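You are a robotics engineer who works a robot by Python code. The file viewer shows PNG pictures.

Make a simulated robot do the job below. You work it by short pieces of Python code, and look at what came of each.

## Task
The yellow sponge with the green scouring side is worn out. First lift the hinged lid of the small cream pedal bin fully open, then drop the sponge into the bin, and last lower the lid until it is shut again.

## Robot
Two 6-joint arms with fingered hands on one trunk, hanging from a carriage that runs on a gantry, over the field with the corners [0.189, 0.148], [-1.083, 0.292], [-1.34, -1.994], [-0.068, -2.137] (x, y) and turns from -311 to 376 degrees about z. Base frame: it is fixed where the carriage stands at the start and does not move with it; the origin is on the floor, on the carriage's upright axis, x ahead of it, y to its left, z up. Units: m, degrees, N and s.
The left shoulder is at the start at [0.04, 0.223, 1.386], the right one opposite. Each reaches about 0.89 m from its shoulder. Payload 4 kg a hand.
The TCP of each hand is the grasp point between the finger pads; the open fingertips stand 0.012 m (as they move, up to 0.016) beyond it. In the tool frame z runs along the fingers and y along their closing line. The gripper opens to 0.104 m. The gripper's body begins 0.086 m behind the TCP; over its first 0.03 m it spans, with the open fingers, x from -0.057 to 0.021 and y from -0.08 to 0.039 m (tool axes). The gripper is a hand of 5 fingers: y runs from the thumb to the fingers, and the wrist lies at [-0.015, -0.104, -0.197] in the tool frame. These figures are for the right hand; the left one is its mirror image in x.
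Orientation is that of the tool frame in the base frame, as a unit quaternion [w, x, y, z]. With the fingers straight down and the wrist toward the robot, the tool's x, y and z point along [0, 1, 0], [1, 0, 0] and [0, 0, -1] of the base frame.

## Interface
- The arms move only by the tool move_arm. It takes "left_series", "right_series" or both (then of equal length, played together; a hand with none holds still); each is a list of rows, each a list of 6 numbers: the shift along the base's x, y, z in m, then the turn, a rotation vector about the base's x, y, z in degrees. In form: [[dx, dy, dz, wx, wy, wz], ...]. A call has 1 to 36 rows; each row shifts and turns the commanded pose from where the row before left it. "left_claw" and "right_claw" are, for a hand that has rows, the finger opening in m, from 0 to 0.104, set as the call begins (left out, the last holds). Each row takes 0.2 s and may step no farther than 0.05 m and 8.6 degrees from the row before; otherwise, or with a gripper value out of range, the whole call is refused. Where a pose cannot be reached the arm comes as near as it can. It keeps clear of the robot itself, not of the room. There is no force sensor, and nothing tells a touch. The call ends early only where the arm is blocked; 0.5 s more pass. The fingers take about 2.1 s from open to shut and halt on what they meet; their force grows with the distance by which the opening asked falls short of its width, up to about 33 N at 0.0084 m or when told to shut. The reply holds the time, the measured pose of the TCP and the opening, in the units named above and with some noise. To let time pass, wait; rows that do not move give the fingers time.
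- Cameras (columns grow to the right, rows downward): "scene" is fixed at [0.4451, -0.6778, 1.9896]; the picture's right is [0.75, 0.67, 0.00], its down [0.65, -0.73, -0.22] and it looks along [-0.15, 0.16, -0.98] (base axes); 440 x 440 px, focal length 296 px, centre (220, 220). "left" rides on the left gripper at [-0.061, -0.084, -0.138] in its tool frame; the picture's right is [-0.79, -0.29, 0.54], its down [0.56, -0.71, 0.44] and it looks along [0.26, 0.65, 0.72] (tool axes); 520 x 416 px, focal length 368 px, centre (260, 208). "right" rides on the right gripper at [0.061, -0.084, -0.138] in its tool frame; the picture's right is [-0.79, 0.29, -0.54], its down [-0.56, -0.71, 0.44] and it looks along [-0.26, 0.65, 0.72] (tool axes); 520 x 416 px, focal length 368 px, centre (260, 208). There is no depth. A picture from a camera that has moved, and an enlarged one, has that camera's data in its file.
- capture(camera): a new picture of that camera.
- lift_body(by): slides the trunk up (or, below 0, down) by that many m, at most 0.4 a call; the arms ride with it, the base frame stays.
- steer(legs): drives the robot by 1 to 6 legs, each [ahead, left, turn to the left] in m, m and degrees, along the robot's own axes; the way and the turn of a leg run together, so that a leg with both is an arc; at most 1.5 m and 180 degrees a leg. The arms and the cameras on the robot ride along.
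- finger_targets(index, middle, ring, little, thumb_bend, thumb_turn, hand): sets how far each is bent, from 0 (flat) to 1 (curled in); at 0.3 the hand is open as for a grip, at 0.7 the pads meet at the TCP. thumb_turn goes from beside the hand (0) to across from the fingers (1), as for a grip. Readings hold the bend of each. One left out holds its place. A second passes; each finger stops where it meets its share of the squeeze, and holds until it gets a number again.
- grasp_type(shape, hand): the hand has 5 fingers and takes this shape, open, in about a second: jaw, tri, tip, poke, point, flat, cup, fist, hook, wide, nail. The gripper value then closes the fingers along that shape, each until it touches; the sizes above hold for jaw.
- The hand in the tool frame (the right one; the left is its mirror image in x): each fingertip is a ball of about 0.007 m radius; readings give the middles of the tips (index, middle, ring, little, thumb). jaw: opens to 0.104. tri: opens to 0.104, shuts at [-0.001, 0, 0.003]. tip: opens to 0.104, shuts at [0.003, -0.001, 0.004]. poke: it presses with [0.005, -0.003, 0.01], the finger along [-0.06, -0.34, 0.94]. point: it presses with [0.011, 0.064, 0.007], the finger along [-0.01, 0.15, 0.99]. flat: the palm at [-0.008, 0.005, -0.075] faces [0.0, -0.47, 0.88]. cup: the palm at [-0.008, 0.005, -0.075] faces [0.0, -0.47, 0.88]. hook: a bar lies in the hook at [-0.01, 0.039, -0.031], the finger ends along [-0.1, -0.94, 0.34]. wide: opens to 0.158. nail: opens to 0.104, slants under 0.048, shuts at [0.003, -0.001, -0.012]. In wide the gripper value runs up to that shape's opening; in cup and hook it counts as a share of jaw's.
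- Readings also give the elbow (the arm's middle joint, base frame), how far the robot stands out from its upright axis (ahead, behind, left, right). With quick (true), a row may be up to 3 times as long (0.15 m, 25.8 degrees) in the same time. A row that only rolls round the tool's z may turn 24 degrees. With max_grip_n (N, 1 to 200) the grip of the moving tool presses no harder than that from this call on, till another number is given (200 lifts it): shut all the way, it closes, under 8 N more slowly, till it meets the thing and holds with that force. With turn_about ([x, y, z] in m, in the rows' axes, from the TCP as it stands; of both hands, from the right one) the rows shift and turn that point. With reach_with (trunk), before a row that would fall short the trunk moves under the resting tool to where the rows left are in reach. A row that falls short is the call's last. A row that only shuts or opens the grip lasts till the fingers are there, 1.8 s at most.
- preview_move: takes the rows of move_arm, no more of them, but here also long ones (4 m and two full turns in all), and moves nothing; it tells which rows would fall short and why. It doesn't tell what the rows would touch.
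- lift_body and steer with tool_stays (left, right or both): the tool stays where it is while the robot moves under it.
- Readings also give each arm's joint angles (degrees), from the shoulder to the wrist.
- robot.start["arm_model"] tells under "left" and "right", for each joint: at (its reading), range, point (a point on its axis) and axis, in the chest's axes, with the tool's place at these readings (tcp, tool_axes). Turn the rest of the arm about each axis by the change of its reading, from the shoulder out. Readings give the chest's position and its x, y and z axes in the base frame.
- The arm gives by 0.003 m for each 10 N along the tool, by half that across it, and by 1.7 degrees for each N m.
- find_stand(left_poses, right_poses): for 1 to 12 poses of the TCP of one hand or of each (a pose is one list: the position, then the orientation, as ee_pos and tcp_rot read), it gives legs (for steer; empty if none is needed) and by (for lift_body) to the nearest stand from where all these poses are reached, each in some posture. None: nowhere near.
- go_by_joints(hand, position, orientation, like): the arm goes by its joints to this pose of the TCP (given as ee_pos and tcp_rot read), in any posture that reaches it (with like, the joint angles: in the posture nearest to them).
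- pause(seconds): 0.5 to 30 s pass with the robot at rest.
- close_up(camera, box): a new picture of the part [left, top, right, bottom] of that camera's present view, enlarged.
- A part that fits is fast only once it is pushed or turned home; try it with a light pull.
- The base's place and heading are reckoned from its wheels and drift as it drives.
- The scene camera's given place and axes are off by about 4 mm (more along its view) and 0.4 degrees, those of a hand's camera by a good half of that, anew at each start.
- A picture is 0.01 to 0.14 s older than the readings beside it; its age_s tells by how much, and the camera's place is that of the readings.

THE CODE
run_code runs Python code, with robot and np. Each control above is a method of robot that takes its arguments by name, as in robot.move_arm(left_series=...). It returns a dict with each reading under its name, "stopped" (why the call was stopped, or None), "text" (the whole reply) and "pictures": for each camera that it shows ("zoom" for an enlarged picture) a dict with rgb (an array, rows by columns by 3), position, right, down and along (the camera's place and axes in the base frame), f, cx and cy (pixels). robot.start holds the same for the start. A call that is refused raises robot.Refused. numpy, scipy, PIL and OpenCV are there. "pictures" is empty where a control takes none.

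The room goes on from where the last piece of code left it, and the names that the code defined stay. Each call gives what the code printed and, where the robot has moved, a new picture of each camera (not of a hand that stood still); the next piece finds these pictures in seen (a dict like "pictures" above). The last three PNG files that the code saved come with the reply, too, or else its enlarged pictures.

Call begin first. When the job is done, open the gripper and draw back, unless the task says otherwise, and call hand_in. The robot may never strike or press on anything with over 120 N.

Request:
begin()

```text
The code runs in /workdir/runs/start0.
clock: 0.0
left_ee_pos: [0.4038, 0.2236, 1.1504]
left_tcp_rot: [0.0, 0.708, 0.707, 0.0]
left_finger_gap: 0.1035
left_shape: jaw
left_bend: [0.3, 0.3, 0.3, 0.3, 0.3, 0.98]
left_fingertips: [[-0.0112, 0.0576, 0.0023], [0.0102, 0.0592, 0.0045], [0.0313, 0.0591, 0.0005], [0.0551, 0.0549, -0.0184], [0.0003, -0.0592, 0.0018]]
left_joint angles: [19.2, 32.4, 0.0, 138.4, -146.2, 113.5, -154.1]
left_elbow: [0.1649, 0.4071, 1.1204]
right_ee_pos: [0.5198, -0.3464, 1.176]
right_tcp_rot: [0.0, 0.707, 0.707, 0.0]
right_finger_gap: 0.1038
right_shape: jaw
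right_bend: [0.3, 0.3, 0.3, 0.3, 0.3, 0.98]
right_fingertips: [[0.0109, 0.0583, 0.0033], [-0.0098, 0.0597, 0.0043], [-0.031, 0.0594, -0.0002], [-0.0551, 0.0552, -0.0184], [-0.0006, -0.0591, 0.0028]]
right_joint angles: [-31.8, 131.4, 0.0, 124.2, 39.7, -25.1, 96.4]
right_elbow: [0.1821, -0.4821, 1.5628]
trunk travel left (down, up): [-0.719, 0.081]
robot x, y, heading: [0.0012, -0.0002, 0.4]
stands out: [0.595, 0.094, 0.482, 0.562]
chest position: [-0.0003, -0.0007, 1.3868]
chest axes: [[1.0, 0.0, 0.0], [0.0, 1.0, 0.0], [0.0, 0.0, 1.0]]
at 0 s; pictures: scene, right, left
```

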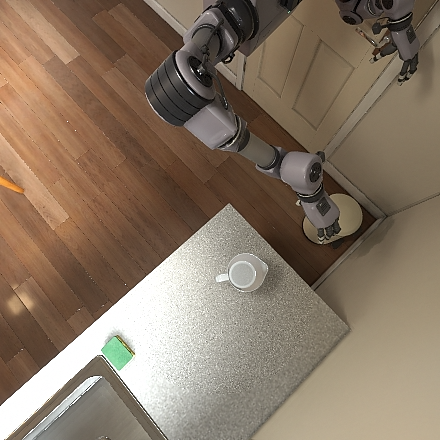

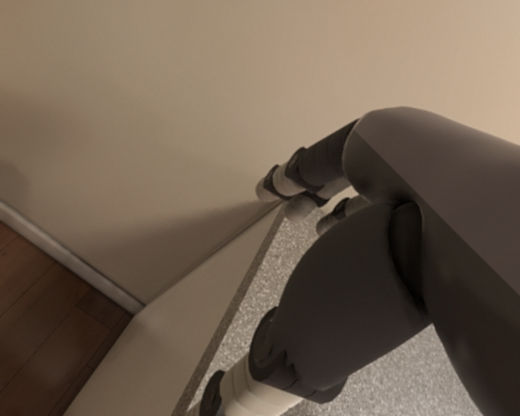

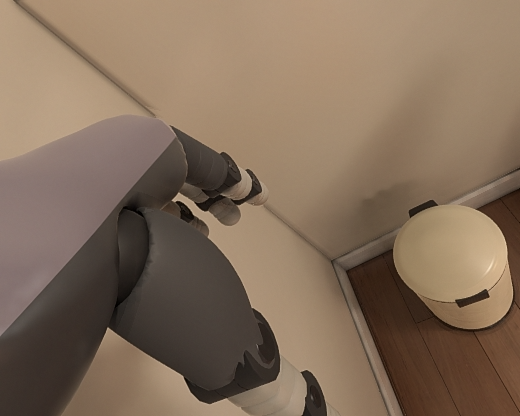

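```python
print(robot.start.keys())
print(robot.start["arm_model"])
for k,p in robot.start["pictures"].items():
    print(k,{a:b for a,b in p.items() if a!='rgb'})
r=robot.close_up(camera="scene",box=[280,170,400,290])
r=robot.close_up(camera="scene",box=[80,310,160,390])
r=robot.close_up(camera="left",box=[370,180,520,340])
print(r['text'])
```

```text
dict_keys(['stopped', 'text', 'clock', 'left_ee_pos', 'left_tcp_rot', 'left_finger_gap', 'left_shape', 'left_bend', 'left_fingertips', 'left_joint angles', 'left_elbow', 'right_ee_pos', 'right_tcp_rot', 'right_finger_gap', 'right_shape', 'right_bend', 'right_fingertips', 'right_joint angles', 'right_elbow', 'trunk travel left (down, up)', 'robot x, y, heading', 'stands out', 'chest position', 'chest axes', 'pictures', 'arm_model'])
{'left': {'at': [19.19, 32.42, 0.0, 138.41, -146.21, 113.46, -154.13], 'range': [[-66.0, 170.0], [-23.0, 147.0], [0.0, 0.0], [2.0, 144.0], [-164.0, 164.0], [-115.0, 115.0], [-172.0, 172.0]], 'point': [[0.04, 0.1524, 0.0], [0.04, 0.223, 0.0], [0.0686, 0.2783, -0.0823], [0.1641, 0.4075, -0.2644], [0.2325, 0.3786, -0.1925], [0.2987, 0.2381, -0.0379], [0.3318, 0.2381, -0.0818]], 'axis': [[0.0, -1.0, 0.0], [0.9445, 0.0, 0.3286], [0.0, 0.0, 0.0], [0.1762, -0.8442, -0.5063], [-0.4194, 0.4009, -0.8145], [0.3488, 0.8995, 0.2632], [-0.6018, -0.0002, 0.7986]], 'slides': [False, False, False, False, False, False, False], 'tcp': [0.4032, 0.2232, -0.2351], 'tool_axes': [[0.0004, 1.0, 0.0006], [1.0, -0.0004, 0.0], [0.0, 0.0006, -1.0]]}, 'right': {'at': [-31.78, 131.39, 0.0, 124.24, 39.74, -25.13, 96.41], 'range': [[-66.0, 170.0], [-23.0, 147.0], [0.0, 0.0], [2.0, 144.0], [-164.0, 164.0], [-115.0, 115.0], [-172.0, 172.0]], 'point': [[0.04, -0.1523, 0.0], [0.04, -0.223, 0.0], [0.076, -0.3004, 0.058], [0.1856,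 -0.4812, 0.1775], [0.2588, -0.4582, 0.1083], [0.4149, -0.3625, -0.0122], [0.448, -0.3625, -0.0561]], 'axis': [[0.0, -1.0, 0.0], [-0.8501, 0.0, 0.5267], [0.0, 0.0, 0.0], [0.3951, 0.6611, 0.6378], [0.5068, 0.4222, -0.7516], [0.7937, 0.1119, 0.598], [0.6017, 0.0001, -0.7987]], 'slides': [False, False, False, False, False, False, False], 'tcp': [0.5194, -0.3475, -0.2094], 'tool_axes': [[-0.0003, 1.0, 0.0], [1.0, 0.0003, -0.0001], [-0.0001, 0.0, -1.0]]}}
scene {'position': array([ 0.4451, -0.6778,  1.9896]), 'right': array([0.7467, 0.6651, 0.    ]), 'down': array([ 0.6489, -0.7285, -0.2194]), 'along': array([-0.146 ,  0.1639, -0.9756]), 'f': 295.6, 'cx': 220.0, 'cy': 220.0, 'age_s': 0.117}
right {'position': array([ 0.4351, -0.2862,  1.314 ]), 'right': array([ 0.288 , -0.7886,  0.5434]), 'down': array([-0.7065, -0.558 , -0.4354]), 'along': array([ 0.6465, -0.2585, -0.7178]), 'f': 368.1, 'cx': 260.0, 'cy': 208.0, 'age_s': 0.106}
left {'position': array([0.3199, 0.1629, 1.2881]), 'right': array([-0.2884, -0.7877, -0.5444]), 'down': array([-0.7059,  0.559 , -0.4349]), 'along': array([ 0.6469,  0.2588, -0.7174]), 'f': 368.1, 'cx': 260.0, 'cy': 208.0, 'age_s': 0.124}
2.60 times; it has an f, cx and cy of its own
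at 0 s; pictures: 002_zoom.png, 003_zoom.png, 004_zoom.png
```

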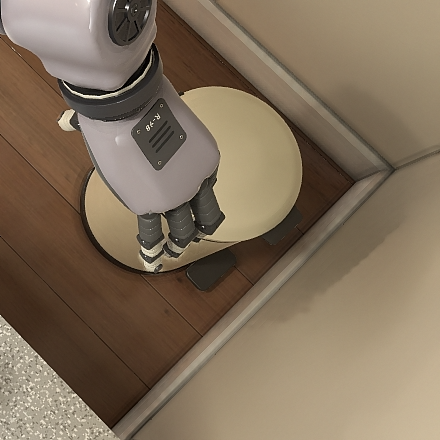

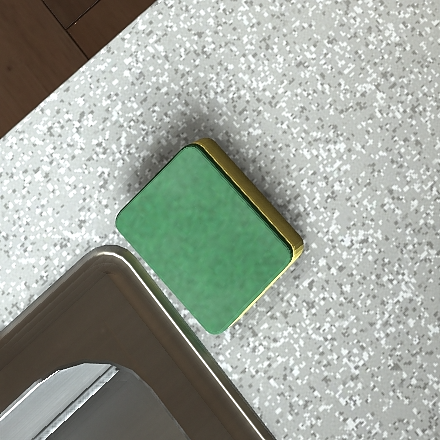

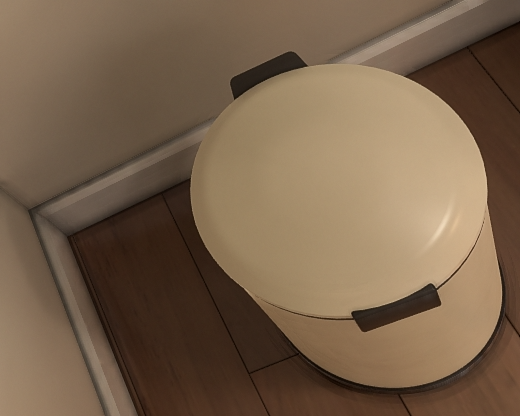

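```python
from scipy.spatial.transform import Rotation as Rot
from PIL import Image, ImageDraw
import cv2
np.set_printoptions(precision=4,suppress=True)
def ray(p,u,v):
    d=p['along']+p['right']*(u-p['cx'])/p['f']+p['down']*(v-p['cy'])/p['f']
    return np.array(p['position']),d/np.linalg.norm(d)
def onz(p,u,v,z):
    o,d=ray(p,u,v); return o+d*(z-o[2])/d[2]
def tri(*obs):
    A=np.zeros((3,3));b=np.zeros(3)
    rs=[ray(*o) for o in obs]
    for o,d in rs:
        M=np.eye(3)-np.outer(d,d);A+=M;b+=M@o
    x=np.linalg.solve(A,b)
    return x,[round(float(np.linalg.norm(np.cross(x-o,d))),4) for o,d in rs]
def proj(p,x):
    q=np.array(x)-p['position']; z=q@p['along']
    return np.array([p['cx']+p['f']*(q@p['right'])/z,p['cy']+p['f']*(q@p['down'])/z])
zs=robot.close_up(camera="scene",box=[280,170,400,290])['pictures']['zoom']
zl=robot.close_up(camera="left",box=[370,180,520,340])['pictures']['zoom']
zp=robot.close_up(camera="scene",box=[80,310,160,390])['pictures']['zoom']
S0=robot.start['pictures']['scene'];L0=robot.start['pictures']['left'];R0=robot.start['pictures']['right']
print('tab',tri((zs,300,214),(zl,231,79)),tri((zs,270,246),(zl,294,51)))
print('floor corner',onz(zs,353,181,0),onz(zl,70,237,0),tri((zs,353,181),(zl,70,237)))
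print('wall base',onz(zs,113,430,0),onz(zl,520,25,0), onz(zs,170,10,0),onz(zl,135,416,0))
print('pedal',onz(zs,210,275,0.02))
print('base',onz(zs,80,205,0),onz(zs,125,270,0))
for z in(0.85,0.9,0.92):
    print(z,'counter',onz(S0,229,203,z),onz(S0,350,329,z),onz(S0,0,405,z),onz(S0,247,440,z),'sponge',onz(S0,118,352,z))
```

```text
tab (array([0.8391, 0.1028, 0.3442]), [0.0085, 0.0085]) (array([0.8366, 0.0362, 0.3301]), [0.0076, 0.0076])
floor corner [0.9499 0.3772 0.    ] [0.9603 0.399  0.    ] (array([ 0.9645,  0.3982, -0.0263]), [0.0094, 0.0094])
wall base [ 0.8935 -0.2851  0.    ] [ 0.8904 -0.2252  0.    ] [0.4852 0.4216 0.    ] [0.6994 0.4354 0.    ]
pedal [0.8516 0.0476 0.02  ]
base [ 0.5947 -0.0009  0.    ] [ 0.7328 -0.0421  0.    ]
0.85 counter [ 0.2551 -0.4103  0.85  ] [ 0.8999 -0.4753  0.85  ] [ 0.1424 -1.4837  0.85  ] [ 0.8505 -0.9955  0.85  ] sponge [ 0.3242 -1.0928  0.85  ]
0.9 counter [ 0.2634 -0.422   0.9   ] [ 0.88   -0.4841  0.9   ] [ 0.1557 -1.4483  0.9   ] [ 0.8327 -0.9816  0.9   ] sponge [ 0.3295 -1.0745  0.9   ]
0.92 counter [ 0.2667 -0.4267  0.92  ] [ 0.872  -0.4877  0.92  ] [ 0.161  -1.4342  0.92  ] [ 0.8256 -0.976   0.92  ] sponge [ 0.3316 -1.0673  0.92  ]
at 0 s; pictures: 005_zoom.png, 006_zoom.png, 007_zoom.png
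```

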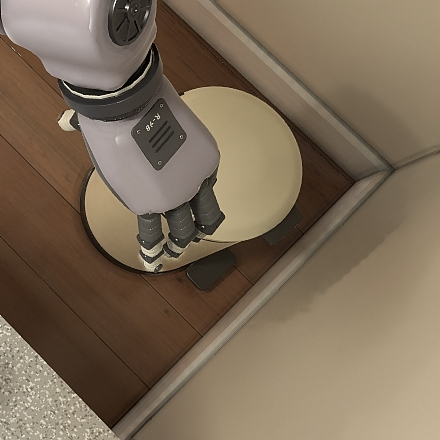

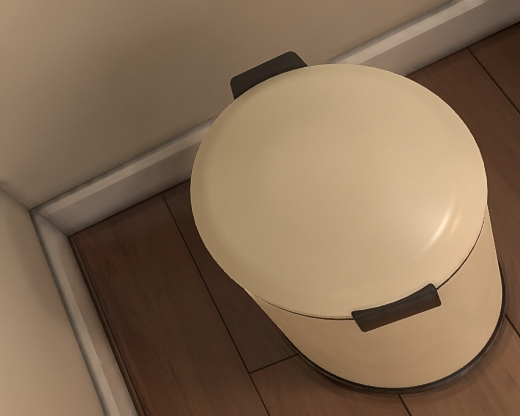

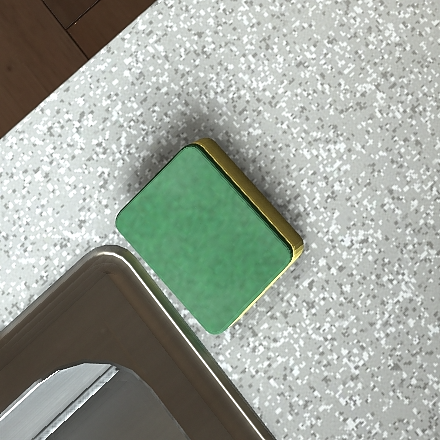

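```python
AM=robot.start['arm_model']
def fk(side,q,chest=np.zeros(3),Rc=np.eye(3),full=False):
    m=AM[side];R=np.eye(3);t=np.zeros(3);pts=[]
    for i in range(7):
        p=np.array(m['point'][i]);a=np.array(m['axis'][i])
        pts.append(R@p+t)
        if np.linalg.norm(a)<0.5: continue
        Ri=Rot.from_rotvec(a/np.linalg.norm(a)*np.radians(q[i]-m['at'][i])).as_matrix()
        t=R@(p-Ri@p)+t;R=R@Ri
    P=R@np.array(m['tcp'])+t; T=R@np.array(m['tool_axes']).T
    P=Rc@P+chest;T=Rc@T
    if full: return P,T,np.array([Rc@p+chest for p in pts])
    return P,T
def q2R(q): return Rot.from_quat([q[1],q[2],q[3],q[0]]).as_matrix()
def R2q(R):
    x,y,z,w=Rot.from_matrix(R).as_quat();return [float(w),float(x),float(y),float(z)]
from scipy.optimize import least_squares
IDX=[0,1,3,4,5,6]
def ik(side,P,T,q0,chest,Rc=np.eye(3)):
    rg=np.array(AM[side]['range'])[IDX]
    def mk(x):
        q=np.zeros(7);q[IDX]=x;return q
    def f(x):
        p,t=fk(side,mk(x),chest,Rc)
        return np.r_[(p-P)*5,Rot.from_matrix(t@T.T).as_rotvec()]
    x0=np.clip(np.array(q0,float)[IDX],rg[:,0]+.1,rg[:,1]-.1)
    s=least_squares(f,x0,bounds=(rg[:,0],rg[:,1]),x_scale=50,max_nfev=60)
    return mk(s.x),np.linalg.norm(s.fun)
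def ikall(side,P,T,chest,Rc=np.eye(3),n=20):
    rg=np.array(AM[side]['range']);out=[];rs=np.random.RandomState(0)
    for i in range(n):
        q,e=ik(side,P,T,rs.uniform(rg[:,0],rg[:,1]),chest,Rc)
        if e<2e-3 and not any(np.abs(q-o).max()<2 for o in out): out.append(q)
    return out
st=robot.start
for s in('left','right'):
    print(fk(s,st[s+'_joint angles'],np.array(st['chest position']),full=True))
    print(ikall(s,np.array(st[s+'_ee_pos']),q2R(st[s+'_tcp_rot']),np.array(st['chest position'])))
robot.close_up(camera="scene",box=[130,0,440,250])
robot.close_up(camera="scene",box=[0,200,300,440])
```

```text
(array([0.4028, 0.2224, 1.1517]), array([[-0.    ,  1.    , -0.0007],
       [ 1.    ,  0.    ,  0.0001],
       [ 0.0001, -0.0007, -1.    ]]), array([[0.0397, 0.1517, 1.3868],
       [0.0397, 0.2223, 1.3868],
       [0.0683, 0.2776, 1.3045],
       [0.1639, 0.4067, 1.1224],
       [0.2323, 0.3778, 1.1943],
       [0.2984, 0.2374, 1.3489],
       [0.3315, 0.2374, 1.305 ]]))
[array([  18.9413,   32.7829,    0.    ,  138.138 , -145.9944,  112.8323,
       -154.0986])]
(array([ 0.5193, -0.3483,  1.1774]), array([[-0.0009,  1.    ,  0.0002],
       [ 1.    ,  0.0009, -0.0005],
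       [-0.0005,  0.0002, -1.    ]]), array([[ 0.0397, -0.153 ,  1.3868],
       [ 0.0397, -0.2237,  1.3868],
       [ 0.0757, -0.3011,  1.4448],
       [ 0.1854, -0.4819,  1.5643],
       [ 0.2586, -0.4589,  1.4951],
       [ 0.4147, -0.3633,  1.3746],
       [ 0.4478, -0.3633,  1.3307]]))
[array([ -33.13  ,  142.4297,    0.    ,  104.2015,  -81.6548,   12.1034,
       -134.421 ]), array([  28.85  ,   21.3974,    0.    ,  121.3163,   22.7445, -110.9729,
         11.7128]), array([  29.5364,   45.5079,    0.    ,  107.7833, -134.7629,   95.0912,
       -167.3693])]
at 0 s; pictures: 008_zoom.png, 009_zoom.png
```

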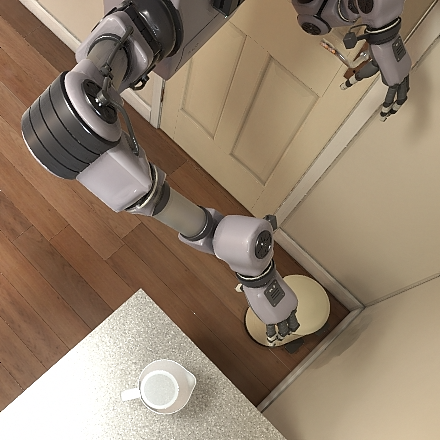

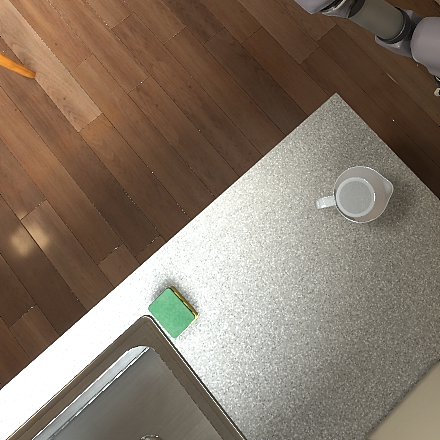

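```python
r=robot.grasp_type(shape="hook",hand="right")
print(r['text'])
robot.capture(camera="right")
robot.close_up(camera="scene",box=[270,150,370,250])
```

```text
clock: 1.6
left_ee_pos: [0.4038, 0.2236, 1.1504]
left_tcp_rot: [0.0, 0.708, 0.707, 0.0]
left_finger_gap: 0.1035
left_shape: jaw
left_bend: [0.3, 0.3, 0.3, 0.3, 0.3, 0.98]
left_fingertips: [[-0.0112, 0.0576, 0.0023], [0.0102, 0.0592, 0.0045], [0.0313, 0.0591, 0.0005], [0.0551, 0.0549, -0.0184], [0.0003, -0.0592, 0.0018]]
left_joint angles: [19.2, 32.4, 0.0, 138.4, -146.2, 113.5, -154.1]
left_elbow: [0.1649, 0.4071, 1.1204]
right_ee_pos: [0.5197, -0.3464, 1.176]
right_tcp_rot: [0.0, 0.707, 0.707, 0.0]
right_finger_gap: 0.0402
right_shape: hook
right_bend: [0.58, 0.51, 0.53, 0.62, 0.76, 0.13]
right_fingertips: [[0.0094, 0.0335, -0.0156], [-0.0101, 0.0377, -0.0102], [-0.0295, 0.0349, -0.0129], [-0.0499, 0.0252, -0.0276], [0.0492, 0.0486, -0.0418]]
right_joint angles: [-31.8, 131.4, 0.0, 124.3, 39.7, -25.1, 96.4]
right_elbow: [0.1821, -0.4821, 1.5628]
trunk travel left (down, up): [-0.719, 0.081]
robot x, y, heading: [0.0012, -0.0002, 0.4]
stands out: [0.597, 0.094, 0.482, 0.562]
chest position: [-0.0003, -0.0007, 1.3868]
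chest axes: [[1.0, 0.0, 0.0], [0.0, 1.0, 0.0], [0.0, 0.0, 1.0]]
at 2 s; pictures: scene, right, 012_zoom.png
```

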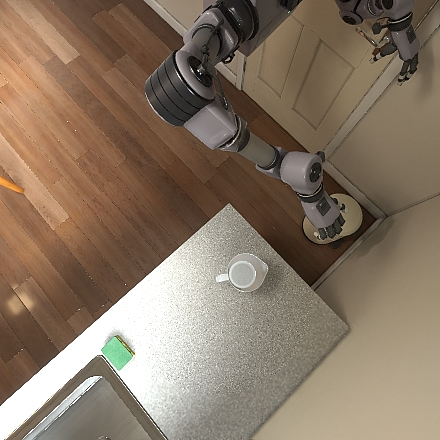

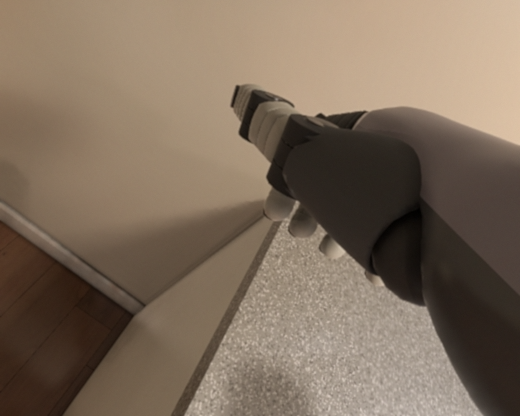

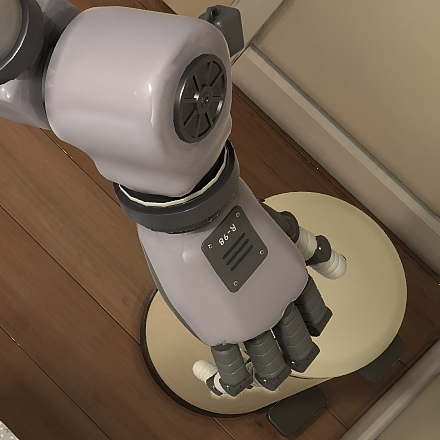

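```python
A0=np.radians(-6.4)
RR=Rot.from_euler('z',A0).as_matrix()   # room->base
def W(u,v,z): return RR@np.array([u,v,z])
def Rm(x): return RR.T@np.array(x)
TD=np.array([[0,1,0],[1,0,0],[0,0,-1.]]).T
def Rz(d): return Rot.from_euler('z',d,degrees=True).as_matrix()
def Ry(d): return Rot.from_euler('y',d,degrees=True).as_matrix()
def Rx(d): return Rot.from_euler('x',d,degrees=True).as_matrix()
def boxd(p,lo,hi):
    d=np.maximum(np.array(lo)-p,p-np.array(hi));return np.linalg.norm(np.maximum(d,0))+min(d.max(),0)
def clear_room(p):  # p in room frame
    return min(0.92-p[0],0.495-p[1],boxd(p,[0.30,-3,0],[1,-0.38,0.905]),boxd(p,[0.3,0.42,0.85],[0.55,0.6,1.1]))
def armclear(side,q,chest,Rc):
    P,T,pts=fk(side,q,chest,Rc,True)
    c=[]
    for a,b,rad in[(pts[1],pts[3],0.07),(pts[3],pts[3],0.08),(pts[3],pts[4],0.06),(pts[4],pts[5],0.055),(pts[5],pts[5],0.065)]:
        for s in np.linspace(0,1,4): c.append(clear_room(a+(b-a)*s)-rad)
    return min(c)
def margin(side,q):
    rg=np.array(AM[side]['range'])[IDX];x=np.array(q)[IDX];return min((x-rg[:,0]).min(),(rg[:,1]-x).min())
Hh=np.array([0.60,0.165,0.33]);Lr=0.22
def arc_tcp(th):
    t=np.radians(th);tip=Hh+np.array([Lr*np.cos(t),0,Lr*np.sin(t)])
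    return tip-TD@np.array([0,0.04,-0.012])
import time,itertools
t0=time.time()
res=[]
for side,sg in(('right',1),('left',-1)):
  for phi in(0,20,40):
    for z in(0.75,0.9):
      v={'right':0.05,'left':-0.0}[side]
      chest=np.array([0.16,v,z]);Rc=Rz(phi*sg)
      for q in ikall(side,arc_tcp(0),TD,chest,Rc,n=8):
        qs=[q];ok=True
        for th in range(15,121,15):
            q2,e=ik(side,arc_tcp(th),TD,qs[-1],chest,Rc)
            if e>3e-3: ok=False;break
            qs.append(q2)
        print(side,phi,z,ok,th,'marg %.0f'%min(margin(side,q) for q in qs),'clr %.3f'%min(armclear(side,q,chest,Rc) for q in qs),np.round(qs[0]),np.round(qs[-1]))
print(time.time()-t0)
```

```text
right 20 0.9 False 30 marg 2 clr 0.166 [ 30. -18.   0.  34. -50. -40.  56.] [ 25. -21.   0.  54. -44. -51.  43.]
right 40 0.75 False 60 marg 8 clr 0.180 [ 16.  -4.   0.  92. -27. -78.  39.] [  23.  -15.    0.  114.  -39. -102.   22.]
right 40 0.9 False 75 marg 1 clr 0.180 [ 14.  -3.   0.  64. -32. -53.  54.] [  5. -22.   0. 111. -42. -82.  29.]
left 0 0.75 False 60 marg 1 clr 0.173 [ 25. -14.   0.  80. -15. -68.   3.] [ 28. -22.   0. 107. -22. -97.  -6.]
left 0 0.9 False 75 marg 0 clr 0.151 [ 26. -11.   0.  50. -16. -40.  11.] [ 10. -23.   0. 109. -20. -81.  -7.]
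left 20 0.75 False 90 marg 3 clr -0.044 [  10.   33.    0.   97. -161.   72. -156.] [  15.   63.    0.  140. -132.  104. -122.]
left 20 0.75 False 60 marg 7 clr 0.177 [ 10.  11.   0. 101.  -2. -76.  22.] [  15.   13.    0.  128.    0. -108.   21.]
left 20 0.9 False 90 marg 7 clr 0.150 [  9.   8.   0.  74.  -7. -48.  24.] [-10.   2.   0. 137. -10. -92.  17.]
left 40 0.75 False 15 marg 9 clr 0.027 [-57.  93.   0. 114.   5. -47. 122.] [-57.  93.   0. 114.   5. -47. 122.]
left 40 0.75 False 15 marg 16 clr 0.012 [ -31.   84.    0.  106. -148.   50.  -97.] [ -31.   84.    0.  106. -148.   50.  -97.]
left 40 0.75 False 15 marg 28 clr -0.001 [-32.  60.   0. 116.  12. -60.  79.] [-32.  60.   0. 116.  12. -60.  79.]
left 40 0.9 False 45 marg 2 clr -0.029 [ -16.   48.    0.   84. -162.   43. -127.] [ -30.   73.    0.  108. -156.   52. -100.]
left 40 0.9 False 45 marg 30 clr 0.016 [-16.  30.   0.  88.  -1. -46.  56.] [-31.  47.   0. 114.   4. -60.  72.]
11.503841161727905
at 2 s; pictures: none, as the robot has not moved
```

```python
def rod(a,t):
    K=np.array([[0,-a[2],a[1]],[a[2],0,-a[0]],[-a[1],a[0],0]])
    return np.eye(3)+np.sin(t)[:,None,None]*K+(1-np.cos(t))[:,None,None]*(K@K)
def fkv(side,X):
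    m=AM[side];n=len(X);R=np.tile(np.eye(3),(n,1,1));t=np.zeros((n,3));ps=[];ax=[]
    for k,i in enumerate(IDX):
        p=np.array(m['point'][i]);a=np.array(m['axis'][i]);a=a/np.linalg.norm(a)
        ps.append(R@p+t);ax.append(R@a)
        Ri=rod(a,np.radians(X[:,k]-m['at'][i]))
        t=np.einsum('nij,nj->ni',R,p-Ri@p)+t;R=R@Ri
    return R@np.array(m['tcp'])+t,R@np.array(m['tool_axes']).T,np.stack(ps,1),np.stack(ax,1)
def ikv(side,P,T,X,it=40):
    rg=np.array(AM[side]['range'])[IDX];X=X.copy()
    for i in range(it):
        p,t,ps,ax=fkv(side,X)
        e=np.c_[(P-p)*3,Rot.from_matrix(T@t.transpose(0,2,1)).as_rotvec()]
        J=np.concatenate([3*np.cross(ax,p[:,None]-ps),ax],2).transpose(0,2,1)
        d=np.linalg.solve(J.transpose(0,2,1)@J+1e-3*np.eye(6),np.einsum('nij,ni->nj',J,e)[...,None])[...,0]
        d=np.degrees(d);d*=np.minimum(1,25/np.maximum(np.abs(d).max(1),1e-9))[:,None]
        X=np.clip(X+d,rg[:,0],rg[:,1])
    return X,np.linalg.norm(e,axis=1),ps
def clear_v(p):
    def bd(lo,hi):
        d=np.maximum(np.array(lo)-p,p-np.array(hi));return np.linalg.norm(np.maximum(d,0),axis=-1)+np.minimum(d.max(-1),0)
    return np.minimum.reduce([0.92-p[...,0],0.495-p[...,1],bd([0.30,-3,0],[1,-0.38,0.905]),bd([0.3,0.42,0.85],[0.55,0.6,1.1])])
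def search(side,poses,N=6000,lo=(0.0,-0.12,-10,0.67),hi=(0.165,0.15,70,1.2),seed=0):
    rs=np.random.RandomState(seed);rg=np.array(AM[side]['range'])[IDX]
    S=rs.uniform(lo,hi,(N,4));X=rs.uniform(rg[:,0],rg[:,1],(N,6))
    if side=='left': S[:,2]*=-1
    mg=np.full(N,999.);cl=np.full(N,9.);hist=np.zeros((N,0,6))
    for k,(P,T) in enumerate(poses):
        Rc=Rot.from_euler('z',S[:,2:3],degrees=True).as_matrix();ch=S[:,[0,1,3]]
        Pl=np.einsum('nji,nj->ni',Rc,P-ch);Tl=Rc.transpose(0,2,1)@T
        X2,e,ps=ikv(side,Pl,Tl,X,50 if k==0 else 12)
        ok=e<3e-3
        if k: ok&=np.abs(X2-X).max(1)<35
        X=X2
        w=np.einsum('nij,nkj->nki',Rc,ps)+ch[:,None]
        c=np.minimum.reduce([clear_v(w[:,1])-.09,clear_v(w[:,2])-.08,clear_v(w[:,3])-.06,clear_v(w[:,4])-.065,clear_v((w[:,3]+w[:,4])/2)-.055])
        cl=np.minimum(cl,c);mg=np.minimum(mg,np.minimum(X-rg[:,0],rg[:,1]-X).min(1))
        hist=np.concatenate([hist,X[:,None]],1)
        S,X,mg,cl,hist=S[ok],X[ok],mg[ok],cl[ok],hist[ok]
        if not len(S): print('none at',k);break
    return S,hist,mg,cl
poses=[(arc_tcp(0)+[0.03,0,0.05],TD),(arc_tcp(0)+[0.03,0,-0.015],TD)]+[(arc_tcp(t),TD) for t in range(0,111,10)]
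for side in('right','left'):
    t0=time.time()
    S,hist,mg,cl=search(side,poses,N=12000)
    print(side,len(S),time.time()-t0)
    sc=np.minimum(mg/15,cl/0.08)
    for i in np.argsort(-sc)[:10]: print(S[i].round(2),mg[i].round(),cl[i].round(3),hist[i,1].round(),hist[i,-1].round())
```

```text
right 46 10.665990591049194
[ 0.05  0.01 69.98  0.95] 15.0 0.149 [ 20.  28.  24. -14. -30.  75.] [-18.  -4. 128. -38. -93.  61.]
[ 0.06  0.02 68.17  0.94] 13.0 0.15 [ 13.  27.  40. -11. -38.  74.] [-19. -10. 130. -42. -91.  55.]
[ 0.1   0.13 66.09  1.  ] 12.0 0.149 [  3.  27.  36. -17. -25.  83.] [-42.  -9. 131. -40. -72.  67.]
[ 0.06  0.04 65.53  0.95] 12.0 0.15 [ 16.  25.  34. -15. -33.  73.] [-21. -11. 129. -42. -86.  54.]
[ 0.1   0.14 67.19  1.  ] 11.0 0.146 [ -1.  28.  39. -15. -26.  84.] [-45.  -7. 132. -39. -71.  69.]
[ 0.02  0.   59.83  0.89] 10.0 0.15 [ 34.  22.  24. -17. -36.  63.] [ -2. -12. 126. -43. -97.  41.]
[ 0.01  0.03 63.15  0.9 ] 10.0 0.15 [ 30.  27.  21. -11. -31.  61.] [ -10.    2.  131.  -31. -101.   52.]
[ 0.02  0.09 50.24  0.87] 10.0 0.15 [ 31.  20.  35. -11. -40.  51.] [ -4. -13. 133. -39. -97.  30.]
[ 0.08 -0.01 68.94  0.97] 8.0 0.15 [ 22.  23.  20. -24. -28.  83.] [-18. -15. 123. -46. -85.  58.]
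[ 0.02  0.04 61.79  0.89] 8.0 0.15 [ 23.  27.  37.  -8. -40.  61.] [  -9.   -4.  133.  -37. -100.   46.]
left 67 12.445855140686035
[  0.14  -0.01 -33.1    0.99] 8.0 0.041 [ 15.  18.  35.  -7. -20.  39.] [-51.   3. 136. -23. -56.  44.]
[  0.15  -0.04 -23.55   0.99] 8.0 0.114 [ 25.  12.  24.  -6. -15.  27.] [-46.   3. 136. -16. -57.  31.]
[  0.09   0.06 -38.01   0.97] 7.0 0.039 [ 22.  18.  28. -12. -21.  46.] [-39.  -4. 137. -25. -68.  38.]
[  0.02   0.09 -26.91   0.84] 6.0 0.118 [ 46.  10.  20. -12. -33.  30.] [   1.  -16.  138.  -29. -100.    7.]
[  0.13  -0.04 -24.34   0.98] 6.0 0.096 [ 27.  14.  25.  -2. -18.  24.] [-44.   9. 138. -14. -62.  35.]
[  0.13  -0.02 -21.91   0.97] 6.0 0.147 [ 29.  10.  23.  -9. -17.  28.] [-39.  -4. 138. -15. -65.  21.]
[  0.03   0.15 -42.57   0.89] 5.0 0.049 [ 29.  19.  35.  -9. -35.  43.] [-14.  -8. 139. -30. -92.  28.]
[  0.11   0.06 -32.33   0.96] 5.0 0.094 [ 21.  13.  37. -12. -27.  40.] [-35. -15. 139. -26. -69.  22.]
[  0.07   0.05 -27.48   0.92] 5.0 0.12 [ 37.  11.  21. -12. -24.  33.] [-21. -11. 139. -23. -82.  16.]
[  0.07   0.12 -42.53   0.93] 4.0 0.031 [ 19.  19.  42. -10. -33.  48.] [-29. -13. 140. -31. -78.  31.]
at 2 s; pictures: none, as the robot has not moved
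```

```python
CAM={}
for s in('left','right'):
    p=robot.start['pictures'][s];T=q2R(st[s+'_tcp_rot']);P=np.array(st[s+'_ee_pos'])
    CAM[s]=dict(pos=T.T@(p['position']-P),R=T.T@np.c_[p['right'],p['down'],p['along']])
print(CAM)
stand=np.array([0.15,-0.03,-24,0.97])
ch=stand[[0,1,3]];Rc=Rz(stand[2])
rs=np.random.RandomState(1);rg=np.array(AM['right']['range'])[IDX]
X=rs.uniform(rg[:,0]+12,rg[:,1]-12,(600000,6))
p,t,ps,ax=fkv('right',X)
p=p@Rc.T+ch;t=Rc@t;w=ps@Rc.T+ch
cp=p+t@CAM['right']['pos'];cR=t@CAM['right']['R']
def pr(x):
    q=np.einsum('nji,nj->ni',cR,np.array(x)-cp);return 260+368*q[:,0]/q[:,2],208+368*q[:,1]/q[:,2],q[:,2]
ok=np.ones(len(X),bool)
for x in([0.85,0.165,0.33],[0.55,0.165,0.6],[0.6,0.165,0.3]):
    a,b,c=pr(x);ok&=(c>0.2)&(a>15)&(b>15)&(b<400)&((a<220)|((b<90)&(a<500)))
c=np.minimum.reduce([clear_v(w[:,2])-.08,clear_v(w[:,3])-.06,clear_v(w[:,4])-.065,clear_v((w[:,3]+w[:,4])/2)-.055,clear_v(p)-.08,clear_v(cp)-.03])
ok&=(c>0.05)&(p[:,1]<-0.03)&(w[:,4,1]<-0.05)&(p[:,0]>0.3)
ids=np.where(ok)[0];print(len(ids))
for i in ids[np.argsort(cp[ids,2])][:25]: print(X[i].round(),'tcp',p[i].round(2),'cam',cp[i].round(2),'elb',w[i,2].round(2),c[i].round(3))
```

```text
{'left': {'pos': array([-0.0608, -0.0838, -0.1377]), 'R': array([[-0.7881,  0.558 ,  0.2597],
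       [-0.2873, -0.7067,  0.6465],
       [ 0.5444,  0.4349,  0.7174]])}, 'right': {'pos': array([ 0.0602, -0.0847, -0.138 ]), 'R': array([[-0.7886, -0.558 , -0.2585],
       [ 0.288 , -0.7065,  0.6465],
       [-0.5434,  0.4354,  0.7178]])}}
111
[-10.  -5.  29. 139. -89. 134.] tcp [ 0.36 -0.11  0.35] cam [ 0.21 -0.11  0.26] elb [ 0.08 -0.21  0.63] 0.186
[-18.   3.  38. -59.  81. -28.] tcp [ 0.31 -0.21  0.31] cam [ 0.15 -0.26  0.28] elb [ 0.02 -0.23  0.63] 0.089
[ -12.   -3.   46.  127.  -90. -154.] tcp [ 0.36 -0.08  0.38] cam [ 0.2  -0.11  0.33] elb [ 0.06 -0.21  0.63] 0.141
[ -37.   -7.   85.  121.  -70. -151.] tcp [ 0.32 -0.06  0.42] cam [ 0.15 -0.07  0.4 ] elb [-0.06 -0.14  0.68] 0.214
[ -13.  -11.   70.  106.  -69. -122.] tcp [ 0.46 -0.06  0.41] cam [ 0.3  -0.11  0.4 ] elb [ 0.08 -0.17  0.63] 0.107
[-26.  -5.  70. -76.  67.  26.] tcp [ 0.38 -0.14  0.4 ] cam [ 0.21 -0.19  0.41] elb [-0.   -0.17  0.65] 0.071
[-42.   3.  96. -80.  56.  19.] tcp [ 0.31 -0.19  0.45] cam [ 0.14 -0.23  0.46] elb [-0.1  -0.18  0.7 ] 0.112
[ -38.  -10.   83.  -99.   74. -128.] tcp [ 0.32 -0.04  0.49] cam [ 0.27 -0.2   0.49] elb [-0.05 -0.12  0.69] 0.148
[ -44.    6.  125.   87.  -50. -126.] tcp [ 0.33 -0.21  0.48] cam [ 0.17 -0.24  0.49] elb [-0.12 -0.19  0.7 ] 0.094
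[-28.  20.  95. 131. -65. -91.] tcp [ 0.33 -0.23  0.48] cam [ 0.17 -0.29  0.5 ] elb [-0.07 -0.31  0.67] 0.066
[ -53.    1.  130.   94.  -50. -150.] tcp [ 0.32 -0.18  0.52] cam [ 0.15 -0.2   0.51] elb [-0.14 -0.15  0.74] 0.124
[ -49.   -7.  120.   99.  -62. -112.] tcp [ 0.31 -0.09  0.51] cam [ 0.15 -0.13  0.52] elb [-0.1  -0.12  0.72] 0.164
[-40.  29. 118. 131. -49. -87.] tcp [ 0.31 -0.22  0.55] cam [ 0.15 -0.28  0.58] elb [-0.13 -0.34  0.72] 0.075
[-35.  17. 115.  99. -56. -15.] tcp [ 0.32 -0.2   0.51] cam [ 0.21 -0.3   0.59] elb [-0.09 -0.27  0.68] 0.059
[-37.   6. 100. -66.  60. 105.] tcp [ 0.34 -0.19  0.55] cam [ 0.18 -0.26  0.6 ] elb [-0.09 -0.21  0.68] 0.069
[-42.  24. 118. -74.  50.  55.] tcp [ 0.33 -0.25  0.59] cam [ 0.17 -0.3   0.61] elb [-0.13 -0.3   0.71] 0.054
[-42.  30. 127. 109. -39. -47.] tcp [ 0.31 -0.23  0.54] cam [ 0.17 -0.29  0.62] elb [-0.14 -0.33  0.73] 0.066
[ -49.   -3.  121. -103.   57.   96.] tcp [ 0.32 -0.12  0.56] cam [ 0.17 -0.16  0.64] elb [-0.11 -0.14  0.72] 0.118
[-49.  -1. 112. -74.  54. 103.] tcp [ 0.32 -0.15  0.58] cam [ 0.16 -0.2   0.64] elb [-0.12 -0.15  0.72] 0.127
[ -41.   -6.  110. -101.   55.  158.] tcp [ 0.36 -0.11  0.56] cam [ 0.25 -0.19  0.66] elb [-0.08 -0.14  0.69] 0.093
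[ -36.   -4.  121. -108.   65.  120.] tcp [ 0.37 -0.12  0.6 ] cam [ 0.23 -0.18  0.68] elb [-0.05 -0.15  0.67] 0.059
[ -36.    4.  125. -111.   86.  -85.] tcp [ 0.33 -0.11  0.64] cam [ 0.32 -0.27  0.69] elb [-0.07 -0.2   0.67] 0.052
[  1. 107.  78. -12. 101. -10.] tcp [ 0.35 -0.58  1.04] cam [ 0.27 -0.74  1.07] elb [-0.01 -0.56  1.07] 0.06
[ 31.  87.  95. -26.  99.  51.] tcp [ 0.31 -0.5   1.05] cam [ 0.21 -0.64  1.08] elb [-0.01 -0.58  0.97] 0.067
[ -1. 126. 109.   4.  69. -19.] tcp [ 0.44 -0.41  1.06] cam [ 0.37 -0.56  1.09] elb [ 0.02 -0.52  1.17] 0.071
at 2 s; pictures: none, as the robot has not moved
```

```python
def show(r):
    print('stop',r['stopped'],'base',r['robot x, y, heading'],'chest',r['chest position'])
    for s in('left','right'):
        print(s,'room',Rm(r[s+'_ee_pos']),'q',r[s+'_joint angles'],'gap',r[s+'_finger_gap'])
last=None
def do(r):
    global last;last=r;return r
def heading(r): 
    a=np.array(r['chest axes'])[0];return np.degrees(np.arctan2(a[1],a[0]))
print(onz(S0,0,0,0),onz(S0,10,185,0),onz(S0,10,185,0.45))
r=do(robot.steer(legs=[[-0.315,-0.116,0],[0,0,-30.4]]))
show(r);print(r['chest axes'],heading(r))
```

```text
[-2.4565 -0.1608  0.    ] [-1.1332 -1.1436  0.    ] [-0.7762 -1.0383  0.45  ]
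stop None base [-0.3065, -0.1169, -30.6] chest [-0.3103, -0.1147, 1.3847]
left room [ 0.1638 -0.1104  1.1502] q [19.2, 32.4, 0.0, 138.4, -146.2, 113.5, -154.2] gap 0.1039
right room [ 0.0365 -0.6788  1.1755] q [-31.8, 131.4, 0.0, 124.2, 39.7, -25.1, 96.4] gap 0.0402
[[0.86, -0.5103, 0.0], [0.5103, 0.86, 0.0], [0.0, 0.0, 1.0]] -30.68371113382038
at 5 s; pictures: scene, right, left
```

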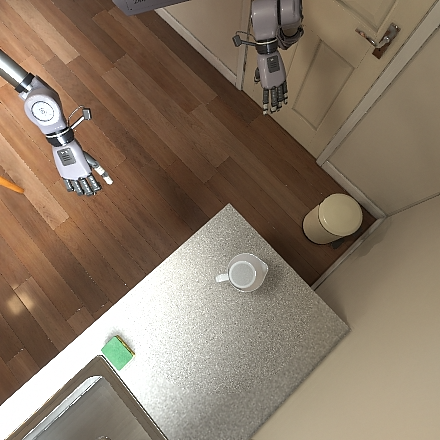

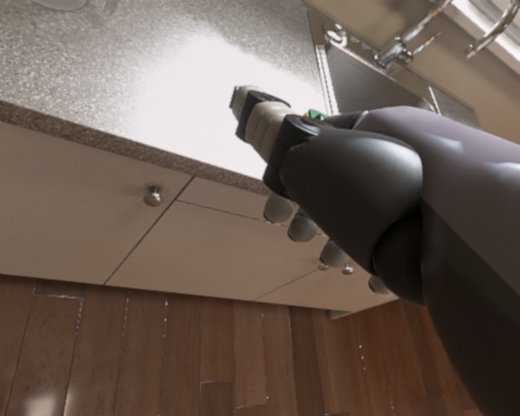

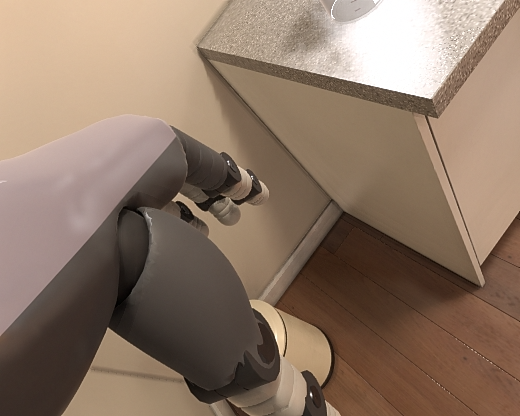

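```python
S1=seen['scene'];L1=seen['left']
x,e=tri((S1,229,203.5),(L1,433,99));print('corner',Rm(x),e)
x,e=tri((S1,349.5,329),(L1,197,46));print('corner2',Rm(x),e)
zs1=robot.close_up(camera="scene",box=[297,180,371,254])['pictures']['zoom']
def chestRT(r): return np.array(r['chest position']),np.array(r['chest axes']).T
ch,Rc=chestRT(last)
# left: hover pose at the final stand
stand=np.array([0.15,-0.03,-24,0.97]);chs=stand[[0,1,3]];Rcs=Rz(stand[2])
qh,e=ik('left',np.array([0.62,0.165,0.55]),TD,[0,8,0,90,-10,-45,25],chs,Rcs);print(qh,e)
qr=np.array([-13,-8,0,70,106,-69,-122.])
for s,q in(('left',qh),('right',qr)):
    P,T,pts=fk(s,q,ch,Rc,True);print(s,Rm(P),R2q(T),[Rm(p).round(2) for p in pts])
    q0=np.array(last[s+'_joint angles'])
    print([Rm(fk(s,q0+(q-q0)*a,ch,Rc)[0]).round(2) for a in np.linspace(0,1,6)])
```

```text
corner [ 0.3123 -0.3878  0.896 ] [0.0039, 0.0039]
corner2 [ 0.9281 -0.3815  0.9031] [0.0038, 0.0038]
[-22.9655  21.9979   0.     131.9384  -1.8636 -77.0356  38.4115] 3.6973936107117227e-09
left [0.1754 0.0441 0.9647] [-8.854038443255591e-10, 0.7471239448032284, 0.6646847456513971, 7.209035418096728e-10] [array([-0.2 , -0.03,  1.38]), array([-0.17,  0.04,  1.38]), array([-0.19,  0.09,  1.3 ]), array([-0.2 ,  0.2 ,  1.08]), array([-0.12,  0.14,  1.08]), array([0.07, 0.06, 1.16]), array([0.1 , 0.06, 1.12])]
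[array([ 0.16, -0.11,  1.15]), array([ 0.08, -0.24,  1.24]), array([ 0.08, -0.21,  1.4 ]), array([ 0.22, -0.08,  1.41]), array([0.3 , 0.02, 1.2 ]), array([0.18, 0.04, 0.96])]
right [ 0.0009 -0.2011  0.8046] [0.19458982940358618, 0.4452296547098819, 0.7351239569962392, 0.47275587855656953] [array([-0.32, -0.3 ,  1.38]), array([-0.35, -0.37,  1.38]), array([-0.37, -0.35,  1.29]), array([-0.37, -0.31,  1.05]), array([-0.31, -0.32,  0.97]), array([-0.16, -0.35,  0.81]), array([-0.12, -0.32,  0.81])]
[array([ 0.04, -0.68,  1.18]), array([-0.05, -0.81,  1.12]), array([-0.16, -0.82,  0.97]), array([-0.2 , -0.68,  0.81]), array([-0.14, -0.45,  0.73]), array([ 0. , -0.2,  0.8])]
at 5 s; pictures: 016_zoom.png
```

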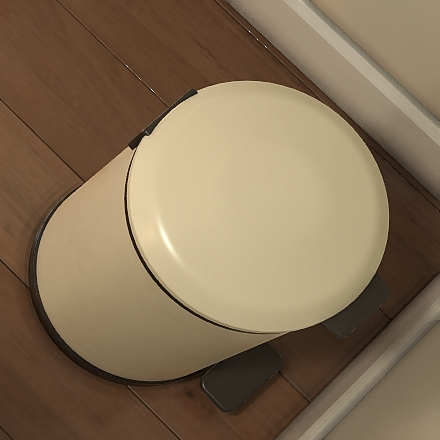

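```python
qh,e=ik('left',np.array([0.70,0.165,0.50]),TD,[0,8,0,90,-10,-45,25],chs,Rcs);print(qh,e)
def goq(s,q):
    ch,Rc=chestRT(last);P,T=fk(s,q,ch,Rc)
    return do(robot.go_by_joints(hand=s,position=P.tolist(),orientation=R2q(T),like=[float(a) for a in q]))
do(robot.grasp_type(shape="jaw",hand="right"))
r=goq('right',qr);show(r)
r=goq('left',qh);show(r)
r=do(robot.grasp_type(shape="hook",hand="left"));print(r['left_fingertips'])
```

```text
[-10.7703  21.0667   0.     112.5209   1.0347 -68.9375  34.0038] 4.385045532779801e-12
stop None base [-0.3065, -0.1169, -30.6] chest [-0.3103, -0.1148, 1.3849]
left room [ 0.1637 -0.1108  1.1501] q [19.1, 32.4, 0.0, 138.4, -146.2, 113.4, -154.1] gap 0.1039
right room [ 0.0019 -0.2002  0.8044] q [-12.6, -7.9, 0.0, 69.2, 106.4, -69.2, -122.4] gap 0.0973
stop None base [-0.3065, -0.1169, -30.6] chest [-0.3103, -0.1148, 1.3849]
left room [0.2564 0.0419 0.9158] q [-10.8, 20.8, 0.0, 112.5, 0.9, -68.7, 33.9] gap 0.104
right room [ 0.0017 -0.2006  0.8042] q [-12.6, -7.8, 0.0, 69.2, 106.4, -69.2, -122.3] gap 0.0973
[[-0.009, 0.0354, -0.0147], [0.0102, 0.0404, -0.0085], [0.0294, 0.0344, -0.0155], [0.0481, 0.0236, -0.0281], [-0.0491, 0.0485, -0.0423]]
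at 18 s; pictures: scene, right, left
```

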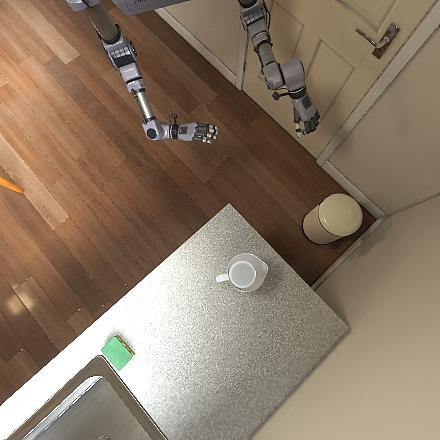

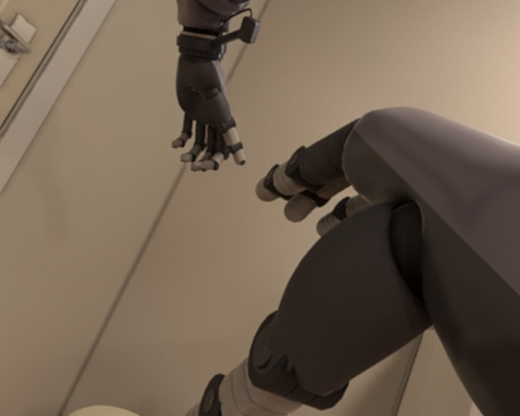

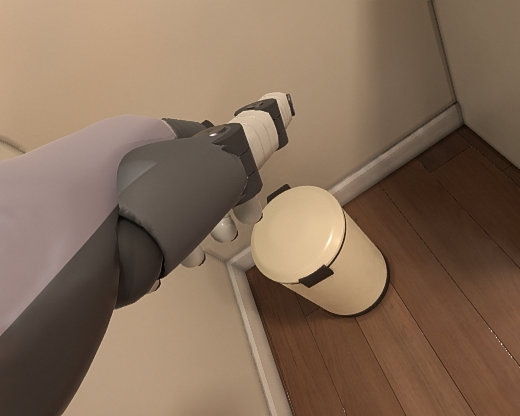

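```python
def drive_to(u,v,hd=None):
    ch,Rc=chestRT(last);d=Rc.T@(W(u,v,0)-ch)
    legs=[[float(d[0]),float(d[1]),0]]
    if hd is not None: legs.append([0,0,float(hd-6.4-heading(last))])
    r=do(robot.steer(legs=legs));print('chest room',Rm(r['chest position']),'hd',heading(r)+6.4,r['stopped']);return r
r=drive_to(0.15,-0.03);show(r)
```

```text
chest room [ 0.1514 -0.0229  1.3867] hd -23.831691822107338 None
stop None base [0.1488, -0.0369, -30.1] chest [0.1479, -0.0396, 1.3867]
left room [0.7013 0.1719 0.914 ] q [-10.9, 20.9, 0.0, 112.4, 0.9, -68.6, 33.9] gap 0.0398
right room [ 0.4485 -0.0745  0.8046] q [-12.8, -7.8, 0.0, 69.5, 106.3, -69.2, -122.2] gap 0.0973
at 23 s; pictures: scene, right, left
```

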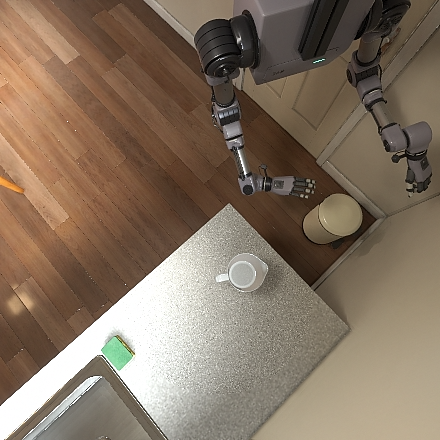

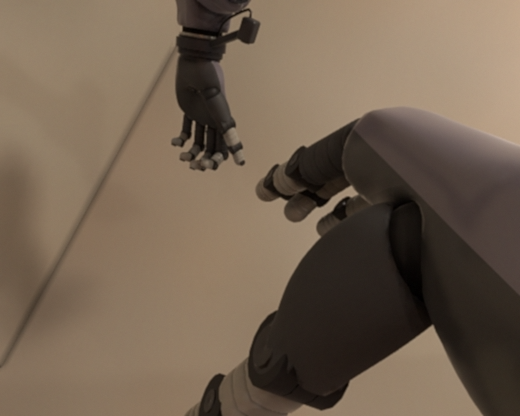

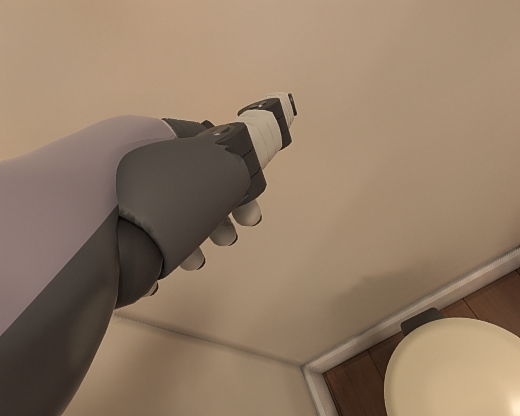

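```python
LA=robot.capture(camera="left")['pictures']['left']
r=do(robot.lift_body(by=-0.25));show(r)
```

```text
stop None base [0.1492, -0.0368, -30.1] chest [0.1496, -0.039, 1.1366]
left room [0.7021 0.1738 0.6659] q [-10.8, 21.0, 0.0, 112.4, 1.0, -68.7, 33.9] gap 0.0398
right room [ 0.4493 -0.0741  0.5554] q [-12.8, -7.8, 0.0, 69.6, 106.2, -69.2, -122.1] gap 0.0973
at 29 s; pictures: scene, right, left
```

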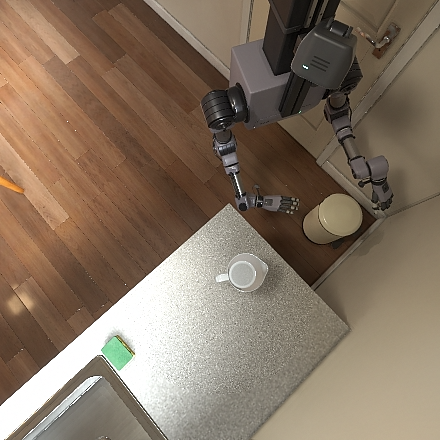

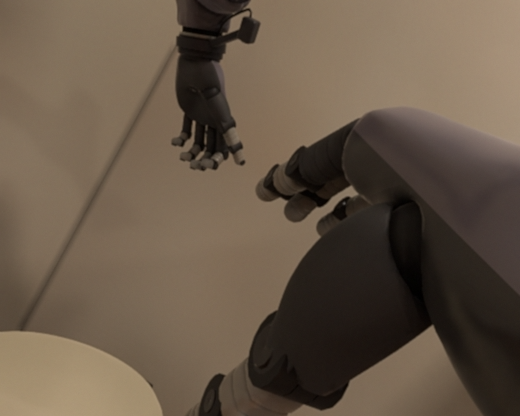

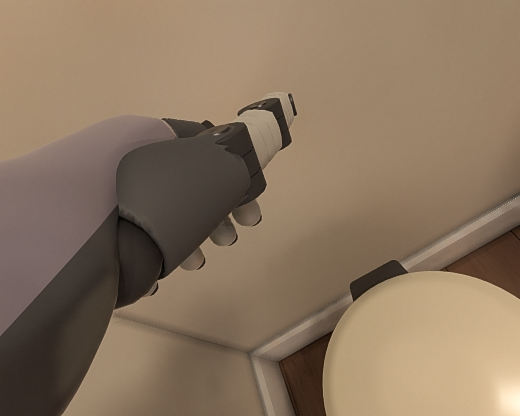

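```python
LB=robot.capture(camera="left")['pictures']['left']
def pose(s,r=None):
    r=r or last;return Rm(r[s+'_ee_pos']),RR.T@q2R(r[s+'_tcp_rot'])
def rows_for(P0,T0,wps,step=0.03,ang=6):
    rows=[]
    for P,T in wps:
        dP=RR@(np.array(P)-P0);rv=RR@Rot.from_matrix(T@T0.T).as_rotvec(degrees=True)
        n=max(1,int(np.ceil(max(np.linalg.norm(dP)/step,np.linalg.norm(rv)/ang)-1e-6)))
        rows+=[list(map(float,np.r_[dP/n,rv/n]))]*n
        P0,T0=np.array(P),T
    return rows
def mv(s,wps,step=0.03,ang=6,prev=False,**kw):
    P0,T0=pose(s)
    rows=rows_for(P0,T0,[(P,T0 if T is None else T) for P,T in wps],step,ang)
    if prev: 
        print(robot.preview_move(**{s+'_series':rows})['text']);return
    for i in range(0,len(rows),36):
        r=do(robot.move_arm(**{s+'_series':rows[i:i+36]},**kw))
        if r['stopped']: print('STOPPED',r['stopped']);break
    P,T=pose(s);Tt=wps[-1][1] if wps[-1][1] is not None else T0
    print(s,'at',P,'err',(P-np.array(wps[-1][0])).round(4),'ang %.1f'%np.degrees(Rot.from_matrix(T@Tt.T).magnitude()),'q',r[s+'_joint angles'],'chest z',r['chest position'][2],'gap',r[s+'_finger_gap'])
    return r
r=do(robot.lift_body(by=-0.167));show(r)
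LC=robot.capture(camera="left")['pictures']['left']
r=mv('left',[([0.60,0.20,0.50],TD)])
LD=robot.capture(camera="left")['pictures']['left']
def save(p,name,scale=1): 
    im=Image.fromarray(p['rgb']);im.resize((im.width*scale,im.height*scale),Image.LANCZOS).save(name)
save(LC,'LC.png')
```

```text
stop None base [0.1492, -0.0368, -30.1] chest [0.1484, -0.0407, 0.971]
left room [0.7018 0.1716 0.4991] q [-10.8, 20.8, 0.0, 112.3, 0.9, -68.5, 33.8] gap 0.0398
right room [ 0.4501 -0.0749  0.3875] q [-12.5, -7.8, 0.0, 69.0, 106.5, -69.3, -122.5] gap 0.0973
left at [0.6004 0.2014 0.4987] err [ 0.0004  0.0014 -0.0013] ang 0.3 q [-31.8, 24.9, 0.0, 126.1, -3.9, -63.1, 43.9] chest z 0.971 gap 0.0398
at 36 s; pictures: scene, right, left, LC.png
```

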